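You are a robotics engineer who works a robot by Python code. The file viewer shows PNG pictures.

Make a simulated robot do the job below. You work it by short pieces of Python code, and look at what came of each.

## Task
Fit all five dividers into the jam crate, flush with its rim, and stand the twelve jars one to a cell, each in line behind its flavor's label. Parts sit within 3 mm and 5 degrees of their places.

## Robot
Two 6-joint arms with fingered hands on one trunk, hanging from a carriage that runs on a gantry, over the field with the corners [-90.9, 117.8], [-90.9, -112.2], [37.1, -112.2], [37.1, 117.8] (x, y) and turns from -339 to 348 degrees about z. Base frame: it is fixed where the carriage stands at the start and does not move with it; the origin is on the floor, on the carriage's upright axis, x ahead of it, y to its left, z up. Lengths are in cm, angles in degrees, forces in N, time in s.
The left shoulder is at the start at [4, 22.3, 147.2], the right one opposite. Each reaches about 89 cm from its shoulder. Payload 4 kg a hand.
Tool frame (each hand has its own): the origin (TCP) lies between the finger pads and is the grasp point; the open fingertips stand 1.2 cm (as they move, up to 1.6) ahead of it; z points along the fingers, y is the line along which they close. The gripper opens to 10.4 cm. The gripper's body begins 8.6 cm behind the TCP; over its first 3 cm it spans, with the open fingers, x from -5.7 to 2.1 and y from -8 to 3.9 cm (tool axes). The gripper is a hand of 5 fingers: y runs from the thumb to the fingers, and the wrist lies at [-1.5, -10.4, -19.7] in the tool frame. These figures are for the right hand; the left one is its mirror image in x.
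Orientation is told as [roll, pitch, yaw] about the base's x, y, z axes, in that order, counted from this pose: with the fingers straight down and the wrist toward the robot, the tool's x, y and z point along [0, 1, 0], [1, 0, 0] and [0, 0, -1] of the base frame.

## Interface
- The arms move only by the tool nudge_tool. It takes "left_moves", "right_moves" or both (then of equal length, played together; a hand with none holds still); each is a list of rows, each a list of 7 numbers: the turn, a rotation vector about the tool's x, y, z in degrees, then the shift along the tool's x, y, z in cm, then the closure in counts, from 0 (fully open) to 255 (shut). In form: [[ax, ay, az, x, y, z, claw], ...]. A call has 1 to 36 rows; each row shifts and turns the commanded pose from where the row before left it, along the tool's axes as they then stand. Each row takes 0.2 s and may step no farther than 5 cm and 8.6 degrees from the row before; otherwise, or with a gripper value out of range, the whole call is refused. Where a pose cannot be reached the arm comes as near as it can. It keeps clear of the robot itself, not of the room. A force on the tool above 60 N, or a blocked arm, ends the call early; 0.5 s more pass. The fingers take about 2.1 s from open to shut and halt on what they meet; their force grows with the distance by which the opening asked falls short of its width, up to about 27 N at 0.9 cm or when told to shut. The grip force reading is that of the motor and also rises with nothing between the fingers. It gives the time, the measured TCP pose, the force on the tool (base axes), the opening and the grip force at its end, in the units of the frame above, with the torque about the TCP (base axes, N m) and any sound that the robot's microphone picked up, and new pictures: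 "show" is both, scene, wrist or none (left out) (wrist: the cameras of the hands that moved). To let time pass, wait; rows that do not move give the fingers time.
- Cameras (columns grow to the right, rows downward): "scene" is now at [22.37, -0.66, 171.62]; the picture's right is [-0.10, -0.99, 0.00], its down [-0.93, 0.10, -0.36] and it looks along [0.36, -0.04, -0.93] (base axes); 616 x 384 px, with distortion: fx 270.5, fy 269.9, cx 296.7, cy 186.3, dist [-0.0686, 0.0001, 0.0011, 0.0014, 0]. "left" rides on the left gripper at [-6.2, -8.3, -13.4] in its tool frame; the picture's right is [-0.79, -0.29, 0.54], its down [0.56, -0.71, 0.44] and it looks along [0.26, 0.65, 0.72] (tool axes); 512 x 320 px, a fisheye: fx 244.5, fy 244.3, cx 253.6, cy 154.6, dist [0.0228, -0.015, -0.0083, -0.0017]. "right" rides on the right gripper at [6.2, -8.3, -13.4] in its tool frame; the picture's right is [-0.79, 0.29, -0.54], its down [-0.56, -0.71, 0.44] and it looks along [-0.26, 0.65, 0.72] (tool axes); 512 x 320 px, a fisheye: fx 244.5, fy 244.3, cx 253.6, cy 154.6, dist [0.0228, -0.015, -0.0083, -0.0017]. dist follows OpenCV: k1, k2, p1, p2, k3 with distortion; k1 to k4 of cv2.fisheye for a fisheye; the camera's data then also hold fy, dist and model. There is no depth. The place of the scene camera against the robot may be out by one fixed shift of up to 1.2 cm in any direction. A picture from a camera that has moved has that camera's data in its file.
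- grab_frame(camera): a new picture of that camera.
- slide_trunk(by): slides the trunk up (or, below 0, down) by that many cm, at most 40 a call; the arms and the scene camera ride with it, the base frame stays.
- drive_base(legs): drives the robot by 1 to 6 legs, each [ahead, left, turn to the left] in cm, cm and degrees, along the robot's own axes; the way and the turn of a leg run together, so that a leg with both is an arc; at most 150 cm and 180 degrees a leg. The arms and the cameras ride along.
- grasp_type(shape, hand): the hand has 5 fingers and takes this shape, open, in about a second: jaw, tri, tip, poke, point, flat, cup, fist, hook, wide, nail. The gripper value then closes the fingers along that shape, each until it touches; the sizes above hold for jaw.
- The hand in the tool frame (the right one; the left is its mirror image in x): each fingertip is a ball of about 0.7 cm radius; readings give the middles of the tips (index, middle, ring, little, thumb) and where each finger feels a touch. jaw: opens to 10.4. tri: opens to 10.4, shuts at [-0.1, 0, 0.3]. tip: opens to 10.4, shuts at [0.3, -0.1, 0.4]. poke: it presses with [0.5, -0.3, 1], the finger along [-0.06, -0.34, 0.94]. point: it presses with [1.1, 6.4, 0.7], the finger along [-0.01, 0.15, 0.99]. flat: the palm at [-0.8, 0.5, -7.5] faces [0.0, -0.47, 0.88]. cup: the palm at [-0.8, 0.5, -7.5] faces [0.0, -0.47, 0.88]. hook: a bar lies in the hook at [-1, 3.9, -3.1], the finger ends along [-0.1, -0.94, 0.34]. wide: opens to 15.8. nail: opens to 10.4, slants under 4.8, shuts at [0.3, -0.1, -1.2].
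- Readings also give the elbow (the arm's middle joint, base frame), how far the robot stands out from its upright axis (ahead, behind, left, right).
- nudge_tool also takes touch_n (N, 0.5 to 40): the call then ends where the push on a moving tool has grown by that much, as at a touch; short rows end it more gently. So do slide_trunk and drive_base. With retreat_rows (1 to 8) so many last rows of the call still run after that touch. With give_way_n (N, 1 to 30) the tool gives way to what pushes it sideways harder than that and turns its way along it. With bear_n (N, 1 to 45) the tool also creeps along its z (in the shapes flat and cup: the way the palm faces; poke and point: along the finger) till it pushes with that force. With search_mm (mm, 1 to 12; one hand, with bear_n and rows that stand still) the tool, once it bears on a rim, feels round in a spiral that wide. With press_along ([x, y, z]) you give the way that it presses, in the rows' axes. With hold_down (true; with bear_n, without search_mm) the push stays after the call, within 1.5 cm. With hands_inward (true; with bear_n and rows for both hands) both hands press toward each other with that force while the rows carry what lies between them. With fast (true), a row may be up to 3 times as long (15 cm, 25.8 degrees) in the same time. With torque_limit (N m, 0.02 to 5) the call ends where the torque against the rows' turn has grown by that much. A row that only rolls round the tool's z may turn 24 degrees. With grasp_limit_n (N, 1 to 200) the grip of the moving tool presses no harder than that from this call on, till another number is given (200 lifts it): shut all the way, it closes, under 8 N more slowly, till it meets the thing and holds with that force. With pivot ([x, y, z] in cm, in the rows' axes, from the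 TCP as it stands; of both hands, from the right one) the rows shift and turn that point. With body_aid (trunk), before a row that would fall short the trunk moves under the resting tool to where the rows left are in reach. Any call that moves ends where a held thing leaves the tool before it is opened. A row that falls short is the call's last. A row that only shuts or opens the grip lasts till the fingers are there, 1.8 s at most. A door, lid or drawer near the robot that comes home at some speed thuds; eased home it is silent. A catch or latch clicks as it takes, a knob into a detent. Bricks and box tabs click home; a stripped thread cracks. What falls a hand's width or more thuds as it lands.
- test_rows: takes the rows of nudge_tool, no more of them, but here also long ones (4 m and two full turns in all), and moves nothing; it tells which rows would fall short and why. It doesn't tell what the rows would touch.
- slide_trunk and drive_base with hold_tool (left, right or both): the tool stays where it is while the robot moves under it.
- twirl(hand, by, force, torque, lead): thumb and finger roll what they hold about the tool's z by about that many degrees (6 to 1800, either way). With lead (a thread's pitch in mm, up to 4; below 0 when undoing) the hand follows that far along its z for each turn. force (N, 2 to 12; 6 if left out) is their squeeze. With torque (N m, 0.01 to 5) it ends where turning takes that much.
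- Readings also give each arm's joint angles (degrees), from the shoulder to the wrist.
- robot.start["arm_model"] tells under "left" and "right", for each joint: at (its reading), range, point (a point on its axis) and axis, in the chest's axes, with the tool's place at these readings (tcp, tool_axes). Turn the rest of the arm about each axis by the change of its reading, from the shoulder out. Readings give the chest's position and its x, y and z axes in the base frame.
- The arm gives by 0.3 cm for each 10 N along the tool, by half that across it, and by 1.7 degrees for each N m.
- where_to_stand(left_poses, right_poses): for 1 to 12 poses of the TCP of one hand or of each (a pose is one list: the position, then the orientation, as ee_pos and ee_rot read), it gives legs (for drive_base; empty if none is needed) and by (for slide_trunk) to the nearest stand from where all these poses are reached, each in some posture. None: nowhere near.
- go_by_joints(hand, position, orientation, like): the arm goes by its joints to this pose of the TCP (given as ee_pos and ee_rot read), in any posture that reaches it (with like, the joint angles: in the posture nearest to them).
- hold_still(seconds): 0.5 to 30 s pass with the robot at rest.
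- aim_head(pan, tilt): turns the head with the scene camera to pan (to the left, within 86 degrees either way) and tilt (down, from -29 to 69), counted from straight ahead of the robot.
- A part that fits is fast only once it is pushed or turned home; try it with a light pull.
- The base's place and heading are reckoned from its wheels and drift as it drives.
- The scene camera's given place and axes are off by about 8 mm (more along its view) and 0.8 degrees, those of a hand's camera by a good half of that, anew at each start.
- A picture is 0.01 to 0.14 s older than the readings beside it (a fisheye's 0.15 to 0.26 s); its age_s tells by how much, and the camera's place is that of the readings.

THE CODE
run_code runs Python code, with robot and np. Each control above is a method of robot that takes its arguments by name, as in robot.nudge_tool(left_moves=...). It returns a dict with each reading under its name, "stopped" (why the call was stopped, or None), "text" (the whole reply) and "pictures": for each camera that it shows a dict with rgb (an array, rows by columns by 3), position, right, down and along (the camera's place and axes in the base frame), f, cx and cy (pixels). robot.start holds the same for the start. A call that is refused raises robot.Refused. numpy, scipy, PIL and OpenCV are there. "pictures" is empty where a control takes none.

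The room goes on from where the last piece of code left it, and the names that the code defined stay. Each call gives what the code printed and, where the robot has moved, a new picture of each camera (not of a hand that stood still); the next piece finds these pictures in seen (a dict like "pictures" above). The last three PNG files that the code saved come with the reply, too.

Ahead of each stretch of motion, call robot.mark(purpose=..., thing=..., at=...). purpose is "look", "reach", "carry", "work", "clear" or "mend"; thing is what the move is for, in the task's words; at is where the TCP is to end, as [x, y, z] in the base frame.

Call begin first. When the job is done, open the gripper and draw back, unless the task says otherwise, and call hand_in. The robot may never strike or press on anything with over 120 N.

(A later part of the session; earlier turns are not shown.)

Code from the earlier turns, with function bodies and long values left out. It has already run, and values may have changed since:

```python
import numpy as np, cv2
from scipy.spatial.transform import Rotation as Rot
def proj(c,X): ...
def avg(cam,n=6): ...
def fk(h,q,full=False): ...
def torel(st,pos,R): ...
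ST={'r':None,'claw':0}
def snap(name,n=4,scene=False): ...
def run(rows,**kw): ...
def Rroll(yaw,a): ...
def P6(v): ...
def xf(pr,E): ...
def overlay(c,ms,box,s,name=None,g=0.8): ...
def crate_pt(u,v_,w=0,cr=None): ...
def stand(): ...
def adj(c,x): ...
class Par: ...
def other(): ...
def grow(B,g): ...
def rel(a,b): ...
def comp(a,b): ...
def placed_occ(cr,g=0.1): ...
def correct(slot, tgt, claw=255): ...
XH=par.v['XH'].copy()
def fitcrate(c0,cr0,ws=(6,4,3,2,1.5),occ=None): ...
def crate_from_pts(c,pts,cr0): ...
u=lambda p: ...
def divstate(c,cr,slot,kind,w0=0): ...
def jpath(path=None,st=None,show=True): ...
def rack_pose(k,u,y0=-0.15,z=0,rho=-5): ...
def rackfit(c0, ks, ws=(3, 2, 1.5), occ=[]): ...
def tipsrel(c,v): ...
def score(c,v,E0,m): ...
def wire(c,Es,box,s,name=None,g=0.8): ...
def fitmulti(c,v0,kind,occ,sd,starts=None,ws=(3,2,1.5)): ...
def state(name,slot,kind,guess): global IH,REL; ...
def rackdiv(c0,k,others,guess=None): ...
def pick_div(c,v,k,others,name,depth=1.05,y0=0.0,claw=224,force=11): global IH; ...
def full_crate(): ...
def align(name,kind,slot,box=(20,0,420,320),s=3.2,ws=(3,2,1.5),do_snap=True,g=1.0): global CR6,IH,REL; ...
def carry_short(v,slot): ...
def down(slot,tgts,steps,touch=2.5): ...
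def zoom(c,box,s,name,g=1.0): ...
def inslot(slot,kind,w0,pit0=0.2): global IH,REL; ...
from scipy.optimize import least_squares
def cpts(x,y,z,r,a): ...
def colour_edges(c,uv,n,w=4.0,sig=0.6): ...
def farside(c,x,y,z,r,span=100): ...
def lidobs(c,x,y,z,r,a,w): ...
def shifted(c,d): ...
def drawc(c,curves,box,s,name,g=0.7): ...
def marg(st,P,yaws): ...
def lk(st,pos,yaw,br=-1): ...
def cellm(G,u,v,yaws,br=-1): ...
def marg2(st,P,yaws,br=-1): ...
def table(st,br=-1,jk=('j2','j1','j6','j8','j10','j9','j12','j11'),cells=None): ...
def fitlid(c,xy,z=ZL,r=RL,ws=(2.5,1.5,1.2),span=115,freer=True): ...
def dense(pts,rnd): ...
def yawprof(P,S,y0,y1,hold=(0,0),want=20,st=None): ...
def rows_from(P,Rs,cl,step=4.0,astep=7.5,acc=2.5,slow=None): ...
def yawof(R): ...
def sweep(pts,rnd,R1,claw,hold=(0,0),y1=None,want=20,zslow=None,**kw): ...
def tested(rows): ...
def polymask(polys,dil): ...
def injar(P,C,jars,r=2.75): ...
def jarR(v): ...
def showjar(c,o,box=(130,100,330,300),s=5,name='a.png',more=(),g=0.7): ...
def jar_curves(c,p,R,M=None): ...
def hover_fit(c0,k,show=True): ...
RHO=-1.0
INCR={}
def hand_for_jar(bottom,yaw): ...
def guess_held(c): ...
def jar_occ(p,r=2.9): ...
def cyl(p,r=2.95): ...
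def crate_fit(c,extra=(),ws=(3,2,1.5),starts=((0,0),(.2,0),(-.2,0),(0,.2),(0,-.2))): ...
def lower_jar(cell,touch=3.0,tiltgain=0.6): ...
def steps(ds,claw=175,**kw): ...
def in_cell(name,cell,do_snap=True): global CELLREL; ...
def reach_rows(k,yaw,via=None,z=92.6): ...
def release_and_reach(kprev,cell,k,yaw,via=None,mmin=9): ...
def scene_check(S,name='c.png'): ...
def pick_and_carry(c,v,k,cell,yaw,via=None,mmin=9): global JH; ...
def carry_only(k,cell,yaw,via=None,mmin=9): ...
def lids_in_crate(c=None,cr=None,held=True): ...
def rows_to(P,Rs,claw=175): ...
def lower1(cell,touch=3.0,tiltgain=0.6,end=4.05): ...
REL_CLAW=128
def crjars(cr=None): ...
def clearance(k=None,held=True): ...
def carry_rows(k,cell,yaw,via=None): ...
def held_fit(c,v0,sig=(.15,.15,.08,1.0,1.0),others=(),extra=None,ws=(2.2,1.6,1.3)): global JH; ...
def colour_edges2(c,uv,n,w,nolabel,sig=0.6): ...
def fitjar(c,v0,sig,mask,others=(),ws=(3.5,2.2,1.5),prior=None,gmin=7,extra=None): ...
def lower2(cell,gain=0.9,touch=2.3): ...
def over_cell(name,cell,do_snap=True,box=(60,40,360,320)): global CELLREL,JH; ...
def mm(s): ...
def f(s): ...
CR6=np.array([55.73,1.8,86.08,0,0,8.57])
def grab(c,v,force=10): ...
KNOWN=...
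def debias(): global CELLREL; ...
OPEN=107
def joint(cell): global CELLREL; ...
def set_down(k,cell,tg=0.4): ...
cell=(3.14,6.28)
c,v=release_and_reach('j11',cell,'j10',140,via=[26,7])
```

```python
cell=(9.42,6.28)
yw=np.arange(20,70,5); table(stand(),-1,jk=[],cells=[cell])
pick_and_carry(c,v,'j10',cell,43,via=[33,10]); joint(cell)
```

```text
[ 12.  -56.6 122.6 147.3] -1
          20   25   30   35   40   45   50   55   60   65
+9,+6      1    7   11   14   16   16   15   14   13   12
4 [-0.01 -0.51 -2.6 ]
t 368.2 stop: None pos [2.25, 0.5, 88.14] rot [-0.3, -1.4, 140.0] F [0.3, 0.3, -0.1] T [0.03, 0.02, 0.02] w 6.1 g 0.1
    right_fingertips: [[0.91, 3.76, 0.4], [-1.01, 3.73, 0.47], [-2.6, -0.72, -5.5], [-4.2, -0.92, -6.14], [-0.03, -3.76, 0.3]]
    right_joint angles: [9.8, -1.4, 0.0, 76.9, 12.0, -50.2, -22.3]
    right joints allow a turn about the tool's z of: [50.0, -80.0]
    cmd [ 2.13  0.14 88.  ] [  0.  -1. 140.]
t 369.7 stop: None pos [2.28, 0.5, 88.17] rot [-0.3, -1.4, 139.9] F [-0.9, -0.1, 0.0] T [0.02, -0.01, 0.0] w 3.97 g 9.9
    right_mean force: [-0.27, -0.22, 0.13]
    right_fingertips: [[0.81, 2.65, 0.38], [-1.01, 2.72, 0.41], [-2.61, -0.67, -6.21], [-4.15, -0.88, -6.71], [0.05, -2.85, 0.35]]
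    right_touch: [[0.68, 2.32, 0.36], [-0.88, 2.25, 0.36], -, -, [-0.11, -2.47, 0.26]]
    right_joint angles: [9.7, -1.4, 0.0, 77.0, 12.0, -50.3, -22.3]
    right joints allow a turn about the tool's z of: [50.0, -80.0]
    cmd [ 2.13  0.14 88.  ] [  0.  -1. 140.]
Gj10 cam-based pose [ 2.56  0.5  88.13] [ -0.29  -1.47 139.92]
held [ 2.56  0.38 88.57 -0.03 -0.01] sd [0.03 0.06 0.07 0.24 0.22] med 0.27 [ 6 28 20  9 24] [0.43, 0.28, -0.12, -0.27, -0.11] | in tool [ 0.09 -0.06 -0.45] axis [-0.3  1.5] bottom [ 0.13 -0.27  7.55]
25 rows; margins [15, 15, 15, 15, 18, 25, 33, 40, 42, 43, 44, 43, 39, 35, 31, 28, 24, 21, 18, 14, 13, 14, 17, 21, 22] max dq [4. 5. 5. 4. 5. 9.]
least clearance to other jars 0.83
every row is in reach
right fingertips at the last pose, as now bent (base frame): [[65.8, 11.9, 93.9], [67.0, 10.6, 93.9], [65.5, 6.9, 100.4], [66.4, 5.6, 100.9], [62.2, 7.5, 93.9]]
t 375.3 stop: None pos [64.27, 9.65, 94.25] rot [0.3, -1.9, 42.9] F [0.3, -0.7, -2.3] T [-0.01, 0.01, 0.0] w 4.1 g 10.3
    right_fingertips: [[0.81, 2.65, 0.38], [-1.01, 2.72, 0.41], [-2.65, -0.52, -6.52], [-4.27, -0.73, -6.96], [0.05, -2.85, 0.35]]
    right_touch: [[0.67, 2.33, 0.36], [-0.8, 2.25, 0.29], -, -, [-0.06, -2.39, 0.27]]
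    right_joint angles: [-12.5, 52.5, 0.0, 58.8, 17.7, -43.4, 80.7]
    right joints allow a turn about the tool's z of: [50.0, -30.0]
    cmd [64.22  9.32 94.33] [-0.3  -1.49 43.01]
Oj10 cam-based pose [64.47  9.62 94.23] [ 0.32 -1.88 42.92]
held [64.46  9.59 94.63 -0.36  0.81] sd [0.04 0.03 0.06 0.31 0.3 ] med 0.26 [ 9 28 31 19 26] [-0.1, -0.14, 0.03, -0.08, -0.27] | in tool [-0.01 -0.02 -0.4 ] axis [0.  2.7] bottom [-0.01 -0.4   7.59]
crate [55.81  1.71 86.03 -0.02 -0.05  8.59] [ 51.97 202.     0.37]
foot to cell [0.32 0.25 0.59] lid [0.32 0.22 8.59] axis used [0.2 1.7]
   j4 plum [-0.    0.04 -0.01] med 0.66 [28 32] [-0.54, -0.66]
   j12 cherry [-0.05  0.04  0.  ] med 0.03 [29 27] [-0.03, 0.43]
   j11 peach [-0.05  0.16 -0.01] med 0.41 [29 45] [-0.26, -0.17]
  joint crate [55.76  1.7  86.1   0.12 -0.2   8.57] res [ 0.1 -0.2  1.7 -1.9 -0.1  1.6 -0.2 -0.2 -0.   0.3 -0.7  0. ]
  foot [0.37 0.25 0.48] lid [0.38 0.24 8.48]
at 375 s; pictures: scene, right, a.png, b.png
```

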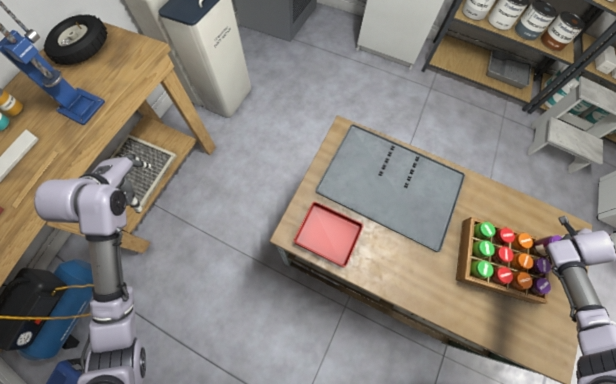

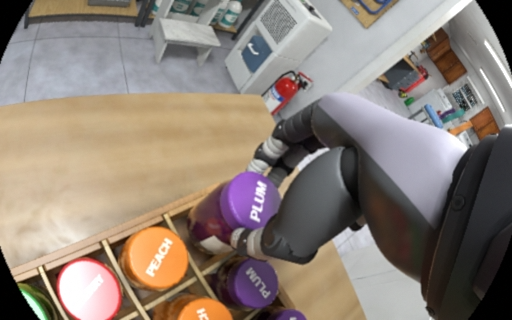

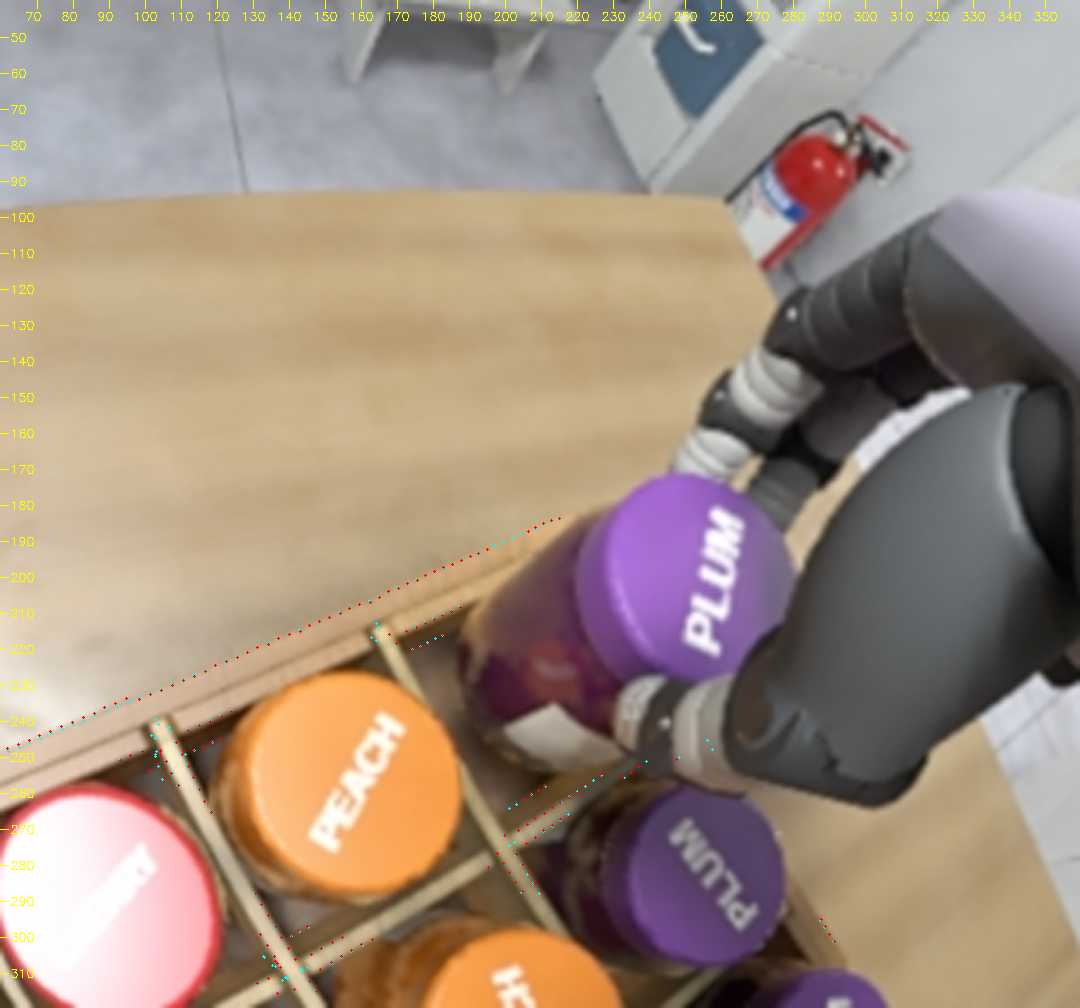

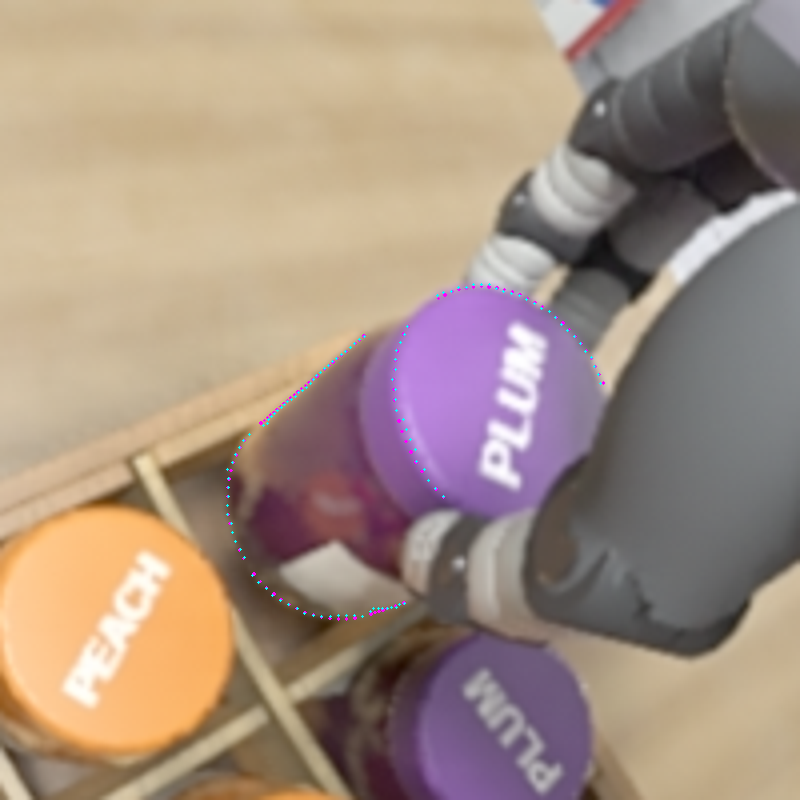

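```python
import inspect
robot.mark(purpose='carry',thing='plum jar',at=[float(x) for x in crate_pt(9.42,6.28,3.6)])
steps([[-0.32,-0.23,0]])
over_cell('Oj10b',cell); joint(cell)
```

```text
t 375.9 stop: None pos [64.01, 9.31, 94.11] rot [0.3, -1.9, 42.9] F [0.6, -0.6, -2.9] T [0.01, 0.03, 0.0] w 4.1 g 10.2
    right_fingertips: [[0.81, 2.65, 0.38], [-1.01, 2.72, 0.41], [-2.65, -0.52, -6.52], [-4.27, -0.73, -6.96], [0.05, -2.85, 0.35]]
    right_touch: [[0.7, 2.32, 0.4], [-0.76, 2.37, 0.27], -, -, [-0.15, -2.46, 0.27]]
    right_joint angles: [-13.7, 52.7, 0.0, 60.2, 17.2, -43.8, 82.2]
    right joints allow a turn about the tool's z of: [50.0, -30.0]
    cmd [63.94  9.05 94.33] [-0.3  -1.49 43.01]
Oj10b cam-based pose [64.18  9.28 94.12] [ 0.49 -1.96 42.93]
held [64.17  9.26 94.51 -0.19  0.96] sd [0.04 0.03 0.05 0.3  0.28] med 0.22 [ 9 27 32 19 26] [0.01, -0.11, 0.04, -0.09, -0.1] | in tool [-0.01 -0.01 -0.39] axis [-0.   2.8] bottom [-0.  -0.4  7.6]
crate [55.63  1.71 85.97  0.08 -0.04  8.6 ] [ 55.63 211.     0.34]
foot to cell [ 0.15 -0.04  0.52] lid [ 0.16 -0.08  8.52] axis used [0.2 1.7]
   j4 plum [ 0.02  0.06 -0.01] med 0.69 [28 28] [-0.59, -0.86]
   j12 cherry [-0.08  0.04  0.  ] med 0.06 [29 28] [-0.06, 0.4]
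   j11 peach [-0.05  0.16 -0.  ] med 0.38 [29 43] [-0.15, 0.0]
  joint crate [55.59  1.71 86.07  0.1  -0.18  8.61] res [ 0.1  0.1  2.2 -2.2 -0.2  1.4 -0.2 -0.3  0.1  0.2 -0.8 -0. ]
  foot [ 0.2  -0.05  0.4 ] lid [ 0.22 -0.09  8.4 ]
at 376 s; pictures: scene, right, a.png, b.png
```

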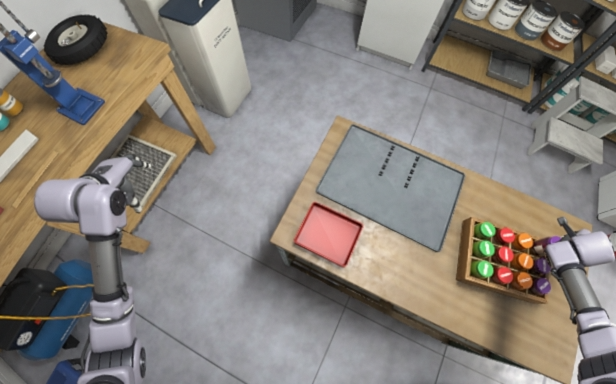

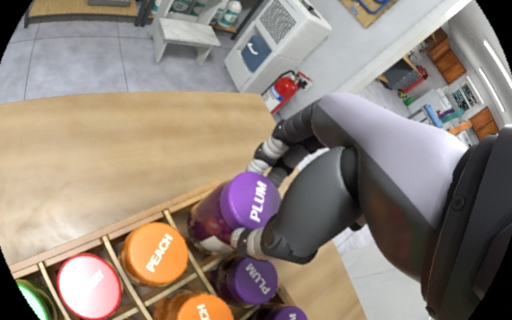

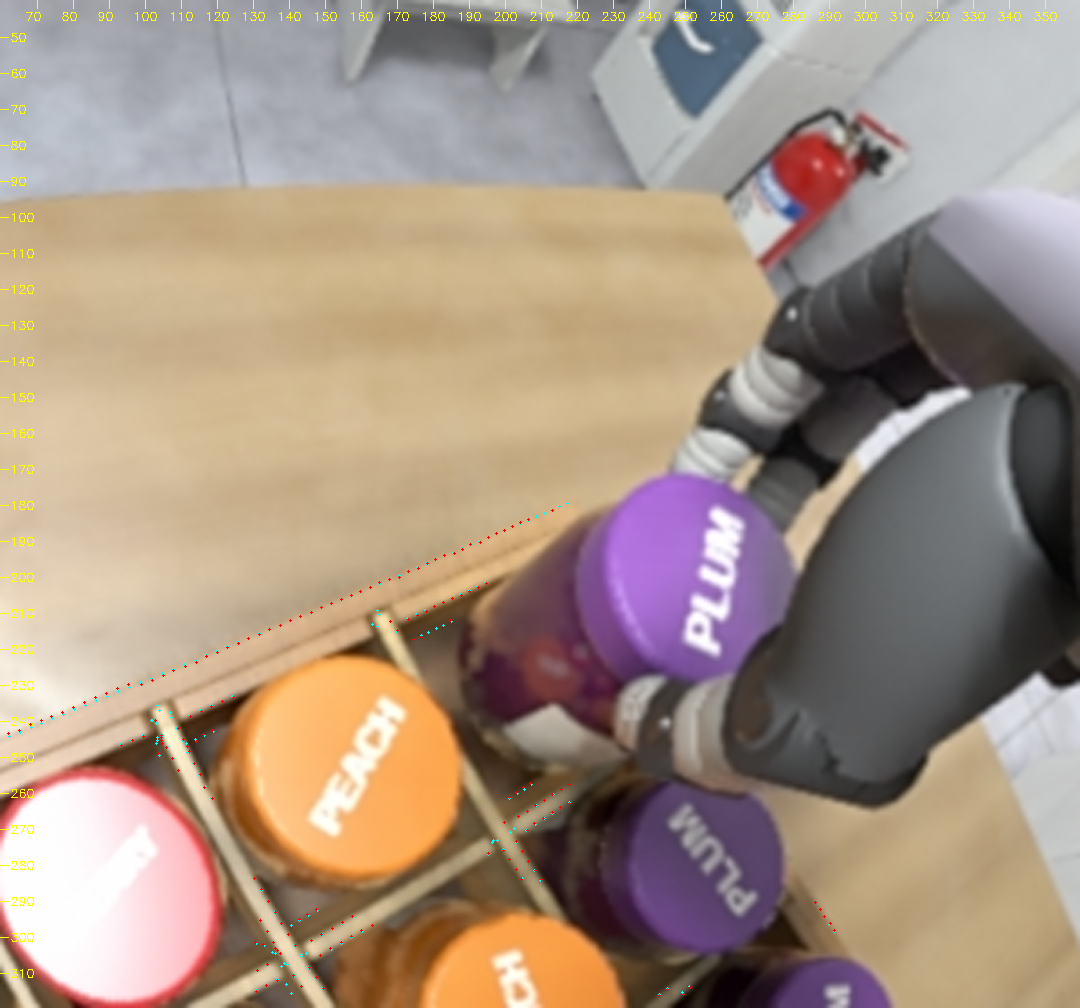

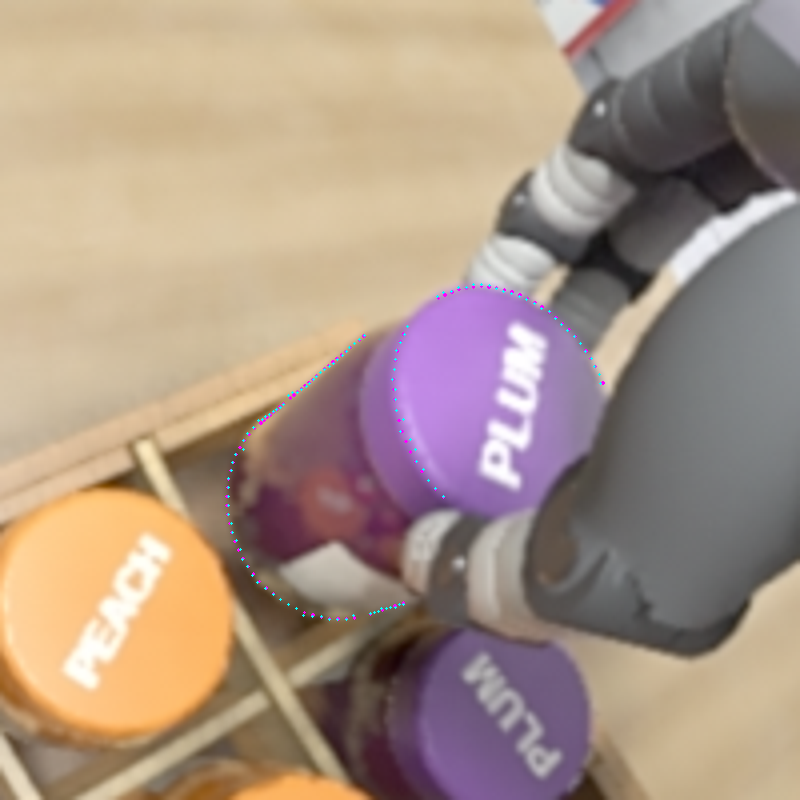

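```python
set_down('j10',cell)
```

```text
t 378.6 stop: None pos [63.72, 9.31, 89.73] rot [0.3, -1.8, 42.9] F [-0.4, 0.0, -1.2] T [0.0, 0.02, 0.07] w 4.1 g 10.2
    right_fingertips: [[0.81, 2.65, 0.38], [-1.01, 2.72, 0.41], [-2.65, -0.52, -6.52], [-4.27, -0.73, -6.96], [0.05, -2.85, 0.35]]
    right_touch: [[0.68, 2.28, 0.37], [-0.79, 2.2, 0.31], -, -, [-0.15, -2.38, 0.26]]
    right_joint angles: [-3.9, 45.8, 0.0, 46.7, 11.5, -37.4, 76.6]
    right joints allow a turn about the tool's z of: [30.0, -30.0]
    cmd [63.72  9.08 89.89] [-0.43 -1.49 43.01]
Ij10 cam-based pose [63.91  9.08 89.89] [ 0.22 -1.8  42.94]
lid in tool [-0.01  0.02 -0.36] 0.51 [ 0  9  0 20 26] crate [55.76  1.68 86.09  0.02 -0.02  8.57] [ 51.74 154.     0.4 ]
foot to cell [-0.27 -0.15 -3.85] lid [-0.25 -0.17  4.15]
   j4 plum [ 0.25  0.16 -0.  ] med 0.3 [17 16] [-0.11, -0.57]
   j12 cherry [-0.05  0.08 -0.  ] med 0.09 [29 34] [-0.04, 0.03]
   j11 peach [-0.07  0.2   0.  ] med 0.25 [27 44] [0.07, 0.08]
  joint crate [55.71  1.68 86.22 -0.01 -0.26  8.68] res [-0.9  3.5  2.4 -1.5  0.5  2.1 -0.4 -0.9  0.4 -0.1 -1.4 -0.2]
  foot [-0.23 -0.18 -4.  ] lid [-0.17 -0.2   4.  ]
t 380.4 stop: stopped in row 7 (right hand): the force on the tool changed by as much as was asked; the commanded pose now lies on the row's line, as far along as the tool got pos [63.85, 9.53, 88.82] rot [0.3, -1.9, 42.9] F [0.6, 0.0, -1.4] T [-0.01, -0.01, 0.03] w 4.1 g 9.8
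    right_fingertips: [[0.81, 2.65, 0.38], [-1.01, 2.68, 0.29], [-2.65, -0.52, -6.52], [-4.27, -0.73, -6.96], [-0.12, -2.86, 0.3]]
    right_touch: [[0.64, 2.25, 0.41], [-0.88, 2.33, 0.3], -, -, [-0.07, -2.43, 0.28]]
    right_joint angles: [-0.2, 44.2, 0.0, 41.2, 10.2, -34.8, 74.6]
    right joints allow a turn about the tool's z of: [30.0, -20.0]
    stopped in row 7 (right hand): the force on the tool changed by as much as was asked; the commanded pose now lies on the row's line, as far along as the tool got
    cmd [63.86  9.28 88.82] [-0.43 -1.49 43.01]
Fj10 cam-based pose [64.1   9.28 88.73] [ 0.28 -1.86 42.89]
lid in tool [-0.05 -0.01 -0.36] 0.32 [ 0  3  0 19 26] crate [55.82  1.64 85.92  0.04  0.03  8.57] [ 47.56 137.     0.38]
foot to cell [-0.1   0.   -4.84] lid [-0.09 -0.02  3.16]
   j4 plum [ 0.27  0.12 -0.  ] med 0.5 [18 19] [-0.11, -0.75]
   j12 cherry [-0.05  0.05 -0.01] med 0.12 [29 29] [-0.12, -0.01]
   j11 peach [-0.07  0.2   0.01] med 0.23 [28 45] [0.11, 0.16]
  joint crate [55.75  1.64 86.1  -0.02 -0.23  8.7 ] res [-0.7  3.4  1.4 -1.9  0.4  2.1 -0.4 -1.1  0.7  0.1 -1.9 -0.2]
  foot [-0.04 -0.02 -5.05] lid [ 0.01 -0.05  2.95]
at 380 s; pictures: scene, right, a.png
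```

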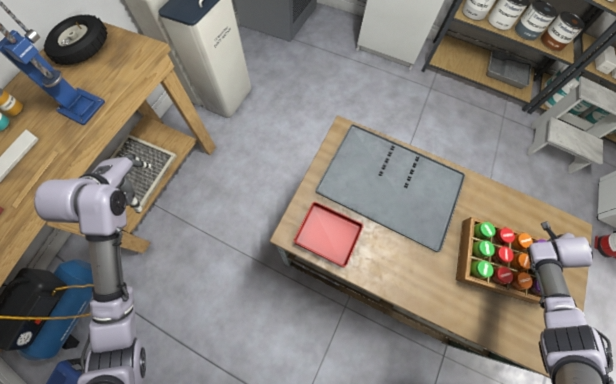

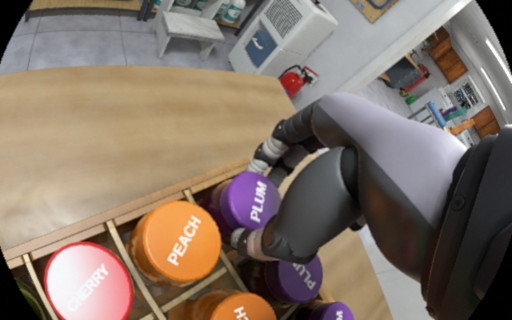

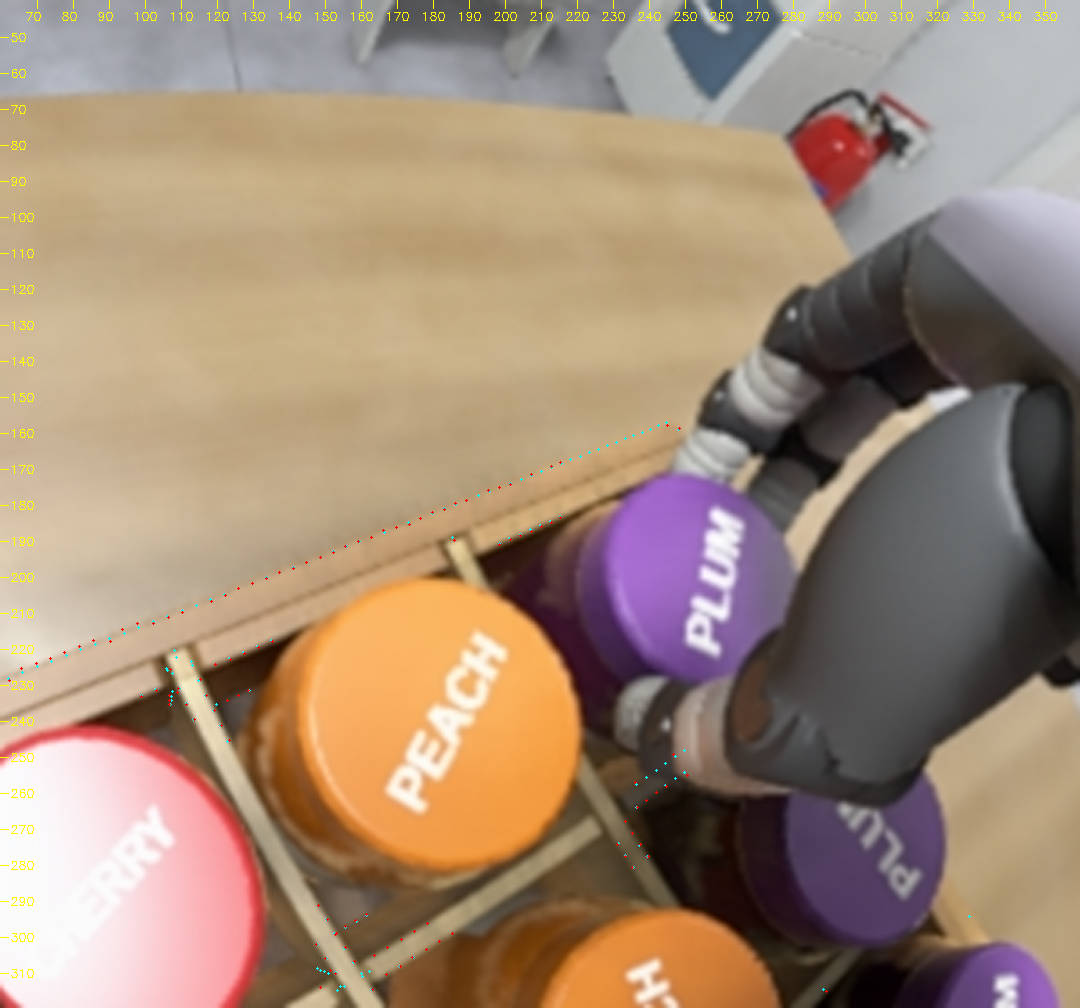

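```python
pc,Rc=ST['cmd']
tgt=np.array([61.0,8.5,101.0])
robot.mark(purpose='clear',thing='plum jar',at=[float(x) for x in tgt])
run([[0]*6+[REL_CLAW]]*2); INCR['j10']=cell
rows=sweep([pc+[0,0,7.0],tgt],2.5,Rroll(43,RHO),([0,4,9],[REL_CLAW,REL_CLAW,OPEN]),hold=(4,0))
t=tested(rows)
print(np.round(rows,1))
```

```text
t 382.0 stop: None pos [64.02, 9.45, 88.72] rot [0.3, -1.9, 42.9] F [1.1, 0.7, 0.9] T [0.01, 0.02, -0.01] w 5.11 g 0.1
    right_mean force: [0.03, -0.4, -0.31]
    right_fingertips: [[0.87, 3.3, 0.39], [-0.99, 3.22, 0.49], [-2.59, -0.6, -5.64], [-4.18, -1.0, -6.22], [-0.06, -3.46, 0.33]]
    right_joint angles: [0.4, 44.1, 0.0, 40.5, 10.2, -34.5, 74.1]
    right joints allow a turn about the tool's z of: [30.0, -20.0]
    cmd [63.86  9.28 88.82] [-0.43 -1.49 43.01]
6 rows; margins [24, 26, 20, 13, 7, 3] max dq [ 9.  7. 10.  5.  4.  8.]
every row is in reach
right fingertips at the last pose, as now bent (base frame): [[63.0, 11.5, 100.6], [64.2, 10.0, 100.6], [62.4, 6.1, 106.5], [63.3, 4.7, 107.1], [58.7, 6.3, 100.6]]
[[  0.   -0.    0.   -0.    0.   -0.9 128. ]
 [  0.   -0.    0.   -0.    0.1  -2.2 128. ]
 [  0.1   0.1   0.    0.1  -0.1  -3.3 118. ]
 [  0.2   0.2   0.    0.6  -1.   -3.1 107. ]
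 [  0.1   0.1  -0.    0.5  -0.9  -1.9 107. ]
 [  0.    0.   -0.    0.2  -0.4  -0.8 107. ]]
at 382 s; pictures: scene, right
```

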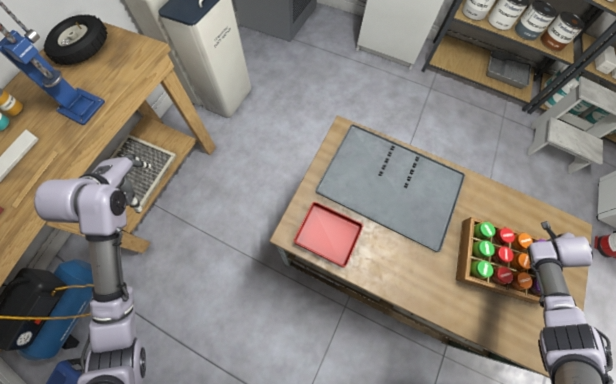

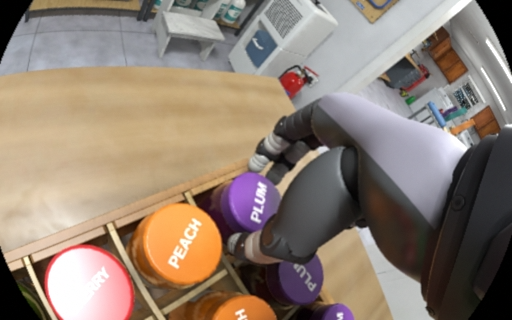

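```python
pc,Rc=ST['cmd']
for tg,yw in (([60,6,98],60),([58,4,98],70),([60,2,99],75),([62,4,99],75),([56,6,98],60),([62,0,99],85)):
    print(tg,yw)
    rows=sweep([pc+[0,0,6.0],np.array(tg,float)],2.5,Rroll(yw,RHO),([0,4,9],[REL_CLAW,REL_CLAW,OPEN]),hold=(4,0))
```

```text
[60, 6, 98] 60
6 rows; margins [24, 26, 20, 13, 8, 4] max dq [12.  7. 12.  5.  4.  9.]
[58, 4, 98] 70
7 rows; margins [24, 26, 18, 12, 6, -1, -50] max dq [17. 14. 14. 25.  7. 43.]
[60, 2, 99] 75
8 rows; margins [24, 26, 18, 10, 2, -50, -50, -50] max dq [ 23.  17.  13.  42.   9. 354.]
[62, 4, 99] 75
8 rows; margins [24, 26, 20, 14, 7, 0, -50, -50] max dq [ 15.  15.  11.  74.  10. 269.]
[56, 6, 98] 60
7 rows; margins [23, 27, 21, 17, 13, 9, 8] max dq [ 9.  5. 11.  4.  3.  6.]
[62, 0, 99] 85
10 rows; margins [24, 25, 17, 6, -50, -50, -50, -50, -50, -50] max dq [ 32.  21.  14.  28.  14. 346.]
at 382 s; pictures: none, as the robot has not moved
```

```python
pc,Rc=ST['cmd']; tgt=np.array([55.0,5.5,98.0])
robot.mark(purpose='clear',thing='plum jar',at=[float(x) for x in tgt])
rows=sweep([pc+[0,0,6.0],tgt],2.5,Rroll(50,RHO),([0,4,9],[REL_CLAW,REL_CLAW,OPEN]),hold=(4,0))
t=tested(rows)
if 'every row is in reach' in t and ST['m'].min()>7:
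    run(rows)
    c0=snap('FIN1'); c=adj(c0,XH); cr,m,q=crate_fit(c,[]); ST['c']=c; ST['crv']=cr; print(cr.round(2),np.round(q,2))
    o=lids_in_crate(c,cr,held=False)
    overlay(c,[m],(60,40,400,320),3.2,'a.png',g=0.9)
```

```text
7 rows; margins [24, 26, 21, 18, 16, 13, 12] max dq [ 8.  5. 11.  3.  5.  8.]
every row is in reach
right fingertips at the last pose, as now bent (base frame): [[56.6, 8.7, 97.6], [58.0, 7.4, 97.6], [56.7, 3.3, 103.5], [57.7, 2.0, 104.1], [53.0, 3.0, 97.6]]
t 383.8 stop: None pos [55.0, 5.59, 97.93] rot [0.6, -1.5, 49.9] F [1.1, -0.6, 0.2] T [0.03, 0.01, -0.02] w 6.0 g 0.1
    right_fingertips: [[0.88, 3.8, 0.41], [-1.03, 3.73, 0.42], [-2.59, -0.6, -5.64], [-4.18, -1.0, -6.22], [-0.03, -3.63, 0.32]]
    right_joint angles: [-36.0, 63.2, 0.0, 89.8, 14.5, -51.8, 103.5]
    right joints allow a turn about the tool's z of: [110.0, -110.0]
    cmd [55.   5.5 98. ] [-0. -1. 50.]
FIN1 cam-based pose [55.18  5.46 98.04] [ 0.71 -1.53 49.79]
[55.43  1.59 86.15 -0.18 -0.07  8.8 ] [ 81.83 243.     0.5 ]
   j2 cherry [ 0.05  0.16 -0.01] med 0.44 [29 45] [-0.47, -0.35]
   j5 plum [ 0.07  0.23 -0.  ] med 0.35 [18 28] [-0.31, -0.24]
   j9 mint [ 0.03  0.24 -0.01] med 0.41 [29 43] [-0.1, -0.53]
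   j12 cherry [ 0.22  0.17 -0.01] med 0.38 [29 45] [-0.32, -0.21]
   j11 peach [-0.03  0.19 -0.  ] med 0.21 [29 43] [-0.15, -0.08]
   j10 plum [-0.01  0.15 -0.  ] med 0.34 [29 19] [-0.14, -0.33]
at 384 s; pictures: scene, right, a.png
```

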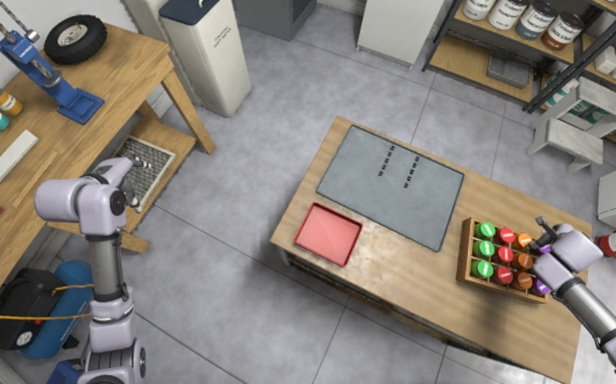

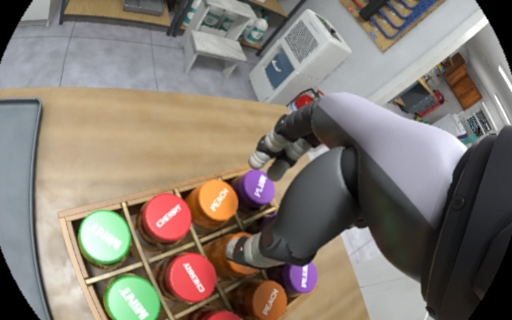

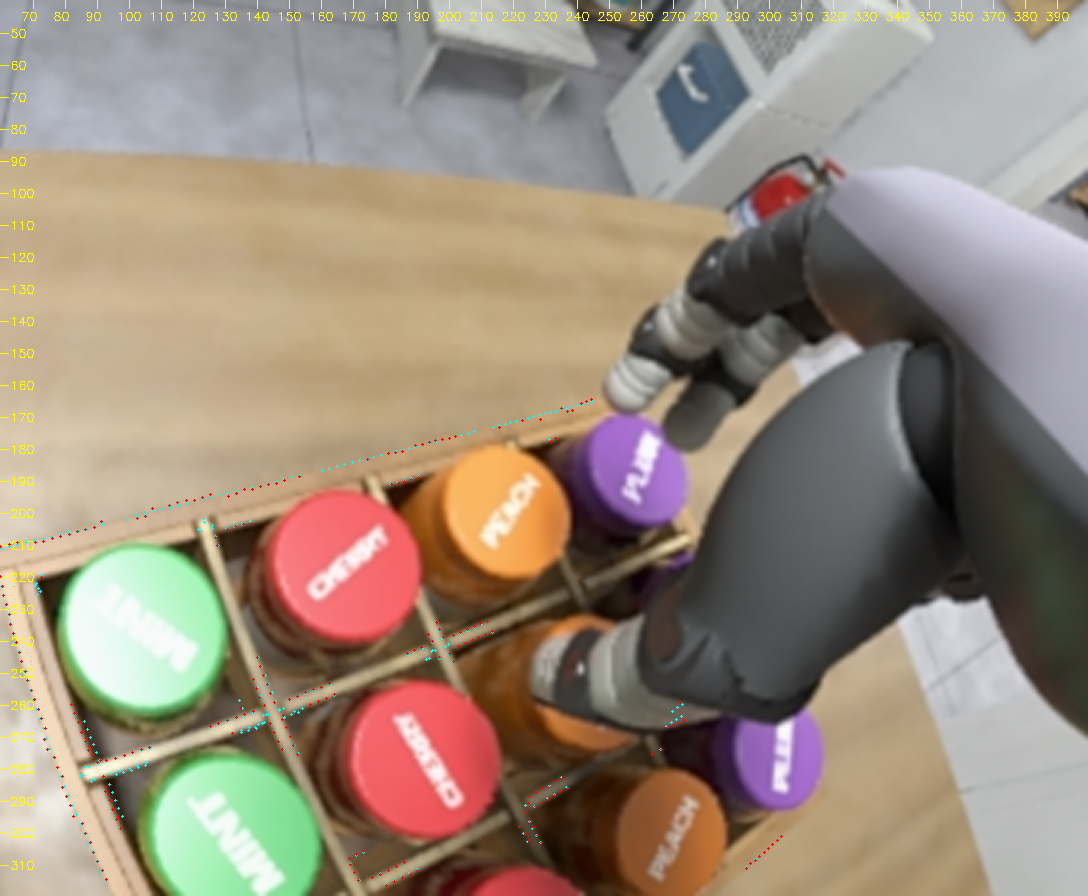

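```python
pc,Rc=ST['cmd']
for tg,yw in (([33,10,103],65),([32,8,103],75),([30,10,104],70)):
    print(tg,yw); rows=sweep([np.array(tg,float)],2.5,Rroll(yw,RHO),([0,20],[OPEN,0]),hold=(0,0))
print(np.round(rows,1))
```

```text
[33, 10, 103] 65
9 rows; margins [13, 16, 20, 25, 29, 34, 38, 37, 37] max dq [6. 5. 2. 3. 6. 6.]
[32, 8, 103] 75
9 rows; margins [13, 15, 19, 23, 27, 31, 35, 39, 40] max dq [4. 4. 3. 2. 4. 8.]
[30, 10, 104] 70
10 rows; margins [13, 15, 19, 23, 28, 32, 37, 37, 36, 36] max dq [5. 5. 2. 3. 6. 6.]
[[  0.    0.   -0.    0.7  -0.4  -0.2 102. ]
 [  0.    0.   -0.1   1.9  -1.1  -0.5  91. ]
 [  0.    0.   -1.    2.8  -1.6  -0.8  73. ]
 [ -0.    0.1  -2.9   2.8  -1.5  -0.8  55. ]
 [  0.    0.1  -3.4   2.9  -1.4  -0.8  37. ]
 [  0.    0.1  -3.4   3.   -1.2  -0.8  19. ]
 [ -0.    0.1  -3.2   3.1  -1.   -0.8   2. ]
 [ -0.    0.1  -3.5   3.1  -0.9  -0.8   0. ]
 [  0.    0.   -1.9   2.1  -0.4  -0.5   0. ]
 [ -0.    0.   -0.5   0.8  -0.1  -0.2   0. ]]
at 384 s; pictures: none, as the robot has not moved
```

```python
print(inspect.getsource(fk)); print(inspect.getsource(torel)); print(stand())
```

```text
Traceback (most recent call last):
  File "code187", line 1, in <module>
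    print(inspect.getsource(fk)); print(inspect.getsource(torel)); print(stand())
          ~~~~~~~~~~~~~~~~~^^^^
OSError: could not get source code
at 384 s; pictures: none, as the robot has not moved
```

```python
AM=robot.start['arm_model']['right']
print(type(AM), AM.keys() if isinstance(AM,dict) else len(AM))
js=AM['joints'] if isinstance(AM,dict) and 'joints' in AM else None
print(js if js else AM)
r=ST['r']; print(r['chest position'],r['chest axes'])
```

```text
<class 'dict'> dict_keys(['at', 'range', 'point', 'axis', 'slides', 'tcp', 'tool_axes'])
{'at': [21.5, 21.84, 0.0, 82.58, 22.79, -67.64, -2.98], 'range': [[-66.0, 170.0], [-23.0, 147.0], [0.0, 0.0], [2.0, 144.0], [-164.0, 164.0], [-115.0, 115.0], [-172.0, 172.0]], 'point': [[4.0, -15.23, 0.0], [4.0, -22.3, 0.0], [7.51, -26.14, -8.91], [18.52, -35.1, -28.61], [28.74, -36.69, -28.85], [48.78, -43.95, -23.76], [52.09, -43.95, -28.15]], 'axis': [[0.0, -1.0, 0.0], [-0.9304, 0.0, -0.3665], [0.0, 0.0, 0.0], [-0.1364, -0.9282, 0.3462], [0.9665, -0.048, 0.2519], [-0.0416, -0.9987, -0.0309], [0.6018, -0.0003, -0.7987]], 'slides': [False, False, False, False, False, False, False], 'tcp': [59.22, -42.46, -43.48], 'tool_axes': [[0.0, 1.0, -0.0004], [1.0, 0.0, 0.0], [0.0, -0.0004, -1.0]]}
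[12.03, -56.64, 147.26] [[-0.5392, 0.8422, 0.0], [-0.8422, -0.5392, 0.0], [0.0, 0.0, 1.0]]
at 384 s; pictures: none, as the robot has not moved
```

```python
def links(q):
    pts=np.array(AM['point']+[AM['tcp']],float); ax=np.array(AM['axis'],float)
    for i in range(7):
        if np.linalg.norm(ax[i])<0.5: continue
        R=Rot.from_rotvec(np.radians(q[i]-AM['at'][i])*ax[i]/np.linalg.norm(ax[i])).as_matrix()
        pts[i+1:]=(pts[i+1:]-pts[i])@R.T+pts[i]; ax[i+1:]=ax[i+1:]@R.T
    A=np.array(ST['r']['chest axes']); return pts@A+np.array(ST['r']['chest position'])
print(links(ST['r']['right_joint angles']).round(1))
cS=seen['scene']
print('crate corners',proj(cS,np.array([crate_pt(a,b,0) for a in(-13.5,13.5) for b in(-10.5,10.5)])).round())
for tg,yw in (([33,10,103],65),([30,10,104],70),([62,-14,101],20),([60,-18,102],10),([66,-16,102],15),([64,-20,103],0),([20,5,103],90)):
    rows=sweep([np.array(tg,float)],2.5,Rroll(yw,RHO),([0,20],[OPEN,0]),hold=(0,0)); Q,m=jpath(show=False); q=Q[-1]
    q7=np.r_[q[:2],0,q[2:]] if len(q)==6 else q
    L=links(q7); print(tg,yw,q7.round(),'\n   ',proj(cS,L[3:]).round().tolist())
```

```text
[[ 22.7 -45.1 147.3]
 [ 28.7 -41.2 147.3]
 [ 37.9 -38.6 143.5]
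 [ 58.1 -30.3 132.9]
 [ 56.5 -22.8 126. ]
 [ 49.4  -3.9 117.4]
 [ 51.6  -1.3 113.1]
 [ 55.2   5.6  98. ]]
crate corners [[461. 273.]
 [468. 211.]
 [542. 297.]
 [543. 234.]]
9 rows; margins [13, 16, 20, 25, 29, 34, 38, 37, 37] max dq [6. 5. 2. 3. 6. 6.]
[33, 10, 103] 65 [ -1.  33.   0.  98.  -1. -78.  64.] 
    [[524.0, 349.0], [506.0, 292.0], [507.0, 182.0], [502.0, 181.0], [476.0, 183.0]]
10 rows; margins [13, 15, 19, 23, 28, 32, 37, 37, 36, 36] max dq [5. 5. 2. 3. 6. 6.]
[30, 10, 104] 70 [  2.  29.   0. 100.  -2. -79.  58.] 
    [[511.0, 343.0], [495.0, 287.0], [500.0, 177.0], [494.0, 175.0], [468.0, 177.0]]
10 rows; margins [12, 11, 10, 9, -50, -50, -50, -50, -50, -50] max dq [ 26.  24.   5.   9.  10. 355.]
[62, -14, 101] 20 [ -91.   90.    0.  114.    8.  -62. -173.] 
    [[617.0, 307.0], [662.0, 352.0], [534.0, 324.0], [533.0, 323.0], [514.0, 314.0]]
12 rows; margins [12, 11, 11, 12, 11, 8, -50, -50, -50, -50, -50, -50] max dq [ 26.  23.   7.   8.  12. 352.]
[60, -18, 102] 10 [ -91.   90.    0.  123.   13.  -69. -166.] 
    [[616.0, 307.0], [659.0, 356.0], [523.0, 330.0], [523.0, 332.0], [506.0, 326.0]]
11 rows; margins [11, 11, 10, 9, 4, -50, -50, -50, -50, -50, -50] max dq [ 24.  19.   5.   7.  10. 351.]
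[66, -16, 102] 15 [ -97.   90.    0.  111.    6.  -57. -165.] 
    [[611.0, 307.0], [662.0, 358.0], [542.0, 342.0], [540.0, 341.0], [521.0, 332.0]]
14 rows; margins [12, 12, 12, 12, 12, 12, 9, -50, -50, -50, -50, -50, -50, -50] max dq [ 25.  24.   6.  14.  15. 352.]
[64, -20, 103] 0 [ -96.   90.    0.  120.   16.  -63. -157.] 
    [[612.0, 307.0], [659.0, 361.0], [530.0, 343.0], [529.0, 347.0], [511.0, 343.0]]
12 rows; margins [13, 16, 20, 25, 30, 36, 39, 38, 37, 37, 37, 37] max dq [5. 5. 3. 3. 6. 9.]
[20, 5, 103] 90 [  1.  15.   0. 107.  -7. -76.  36.] 
    [[462.0, 350.0], [449.0, 294.0], [463.0, 187.0], [455.0, 181.0], [428.0, 178.0]]
at 384 s; pictures: none, as the robot has not moved
```

```python
for tg,yw in (([14,-2,103],95),([10,-4,104],100),([14,-8,103],100),([8,-2,104],105)):
    rows=sweep([np.array(tg,float)],2.5,Rroll(yw,RHO),([0,25],[OPEN,0]),hold=(0,0)); Q,m=jpath(show=False); q=Q[-1]
    q7=np.r_[q[:2],0,q[2:]] if len(q)==6 else q
    L=links(q7); print(tg,yw,q7.round(),'\n   ',proj(cS,L[3:]).round().tolist())
```

```text
13 rows; margins [13, 15, 20, 24, 29, 34, 32, 30, 29, 29, 25, 18, 15] max dq [ 4.  8.  5.  4.  6. 10.]
[14, -2, 103] 95 [ -3.  -2.   0. 113. -19. -76.  26.] 
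    [[413.0, 368.0], [403.0, 312.0], [429.0, 206.0], [423.0, 198.0], [400.0, 190.0]]
15 rows; margins [13, 15, 19, 23, 27, 32, 32, 30, 28, 28, 27, 23, 12, 5, 2] max dq [4. 7. 5. 4. 6. 9.]
[10, -4, 104] 100 [ -1. -11.   0. 114. -23. -76.  17.] 
    [[387.0, 369.0], [380.0, 312.0], [413.0, 205.0], [407.0, 196.0], [384.0, 188.0]]
14 rows; margins [12, 14, 18, 21, 26, 31, 28, 26, 24, 23, 22, 17, 8, 4] max dq [ 3.  8.  5.  4.  5. 11.]
[14, -8, 103] 100 [-11.  -9.   0. 122. -21. -74.  17.] 
    [[397.0, 402.0], [390.0, 343.0], [425.0, 234.0], [418.0, 223.0], [392.0, 209.0]]
15 rows; margins [13, 15, 20, 24, 30, 36, 34, 33, 31, 31, 30, 23, 14, 7, 4] max dq [ 4.  7.  4.  4.  6. 10.]
[8, -2, 104] 105 [  3.  -9.   0. 110. -19. -76.  13.] 
    [[389.0, 355.0], [381.0, 299.0], [412.0, 192.0], [404.0, 184.0], [380.0, 179.0]]
at 384 s; pictures: none, as the robot has not moved
```

```python
tgt=np.array([14.,0.,103.])
rows=sweep([tgt],2.5,Rroll(95,RHO),([0,25],[OPEN,0]),hold=(0,0))
t=tested(rows)
if 'every row is in reach' in t and ST['m'].min()>7:
    robot.mark(purpose='clear',thing='jam crate',at=[float(x) for x in tgt])
    run(rows)
    S=avg('scene',8); cr=scene_check(S); print(cr.round(2))
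```

```text
13 rows; margins [13, 15, 20, 25, 29, 35, 34, 33, 33, 32, 27, 21, 19] max dq [4. 7. 4. 4. 6. 9.]
every row is in reach
right fingertips at the last pose, as now bent (base frame): [[13.0, 3.8, 102.8], [14.9, 4.0, 102.8], [16.9, -0.4, 108.7], [18.5, -0.6, 109.3], [14.5, -3.5, 102.7]]
t 386.8 stop: None pos [14.54, 0.13, 103.33] rot [-0.2, -1.5, 94.9] F [-0.3, -1.1, -0.4] T [0.0, 0.04, -0.01] w 9.65 g 0.1
    right_fingertips: [[1.09, 5.77, 0.27], [-0.98, 5.9, 0.39], [-2.59, -0.6, -5.64], [-4.18, -1.0, -6.22], [-0.08, -6.0, 0.1]]
    right_joint angles: [-0.5, 1.5, 0.0, 111.2, -16.2, -76.4, 27.0]
    right joints allow a turn about the tool's z of: [90.0, -130.0]
    cmd [ 14.   0. 103.] [-0. -1. 95.]
crate [55.74  1.55 86.08 -0.    0.    8.41] [ 27.11 171.     0.41]
j3 mint [0.11 0.29] [2.35 0.18]
j6 mint [0.15 0.05] [2.38 0.18]
j2 cherry [-0.06  0.22] [2.35 0.22]
j7 cherry [0.16 0.03] [2.4  0.23]
j1 peach [ 0.18 -0.09] [2.37 0.18]
j8 peach [0.11 0.16] [2.37 0.16]
j4 plum [-0.07  0.15] [2.33 0.17]
j5 plum [-0.01  0.11] [2.32 0.21]
j9 mint [-0.04  0.19] [2.34 0.12]
j12 cherry [0.12 0.19] [2.37 0.19]
j11 peach [-0.06  0.14] [2.36 0.17]
j10 plum [-0.17  0.04] [2.32 0.27]
[55.74  1.55 86.08 -0.    0.    8.41]
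at 391 s; pictures: scene, right, c.png
```

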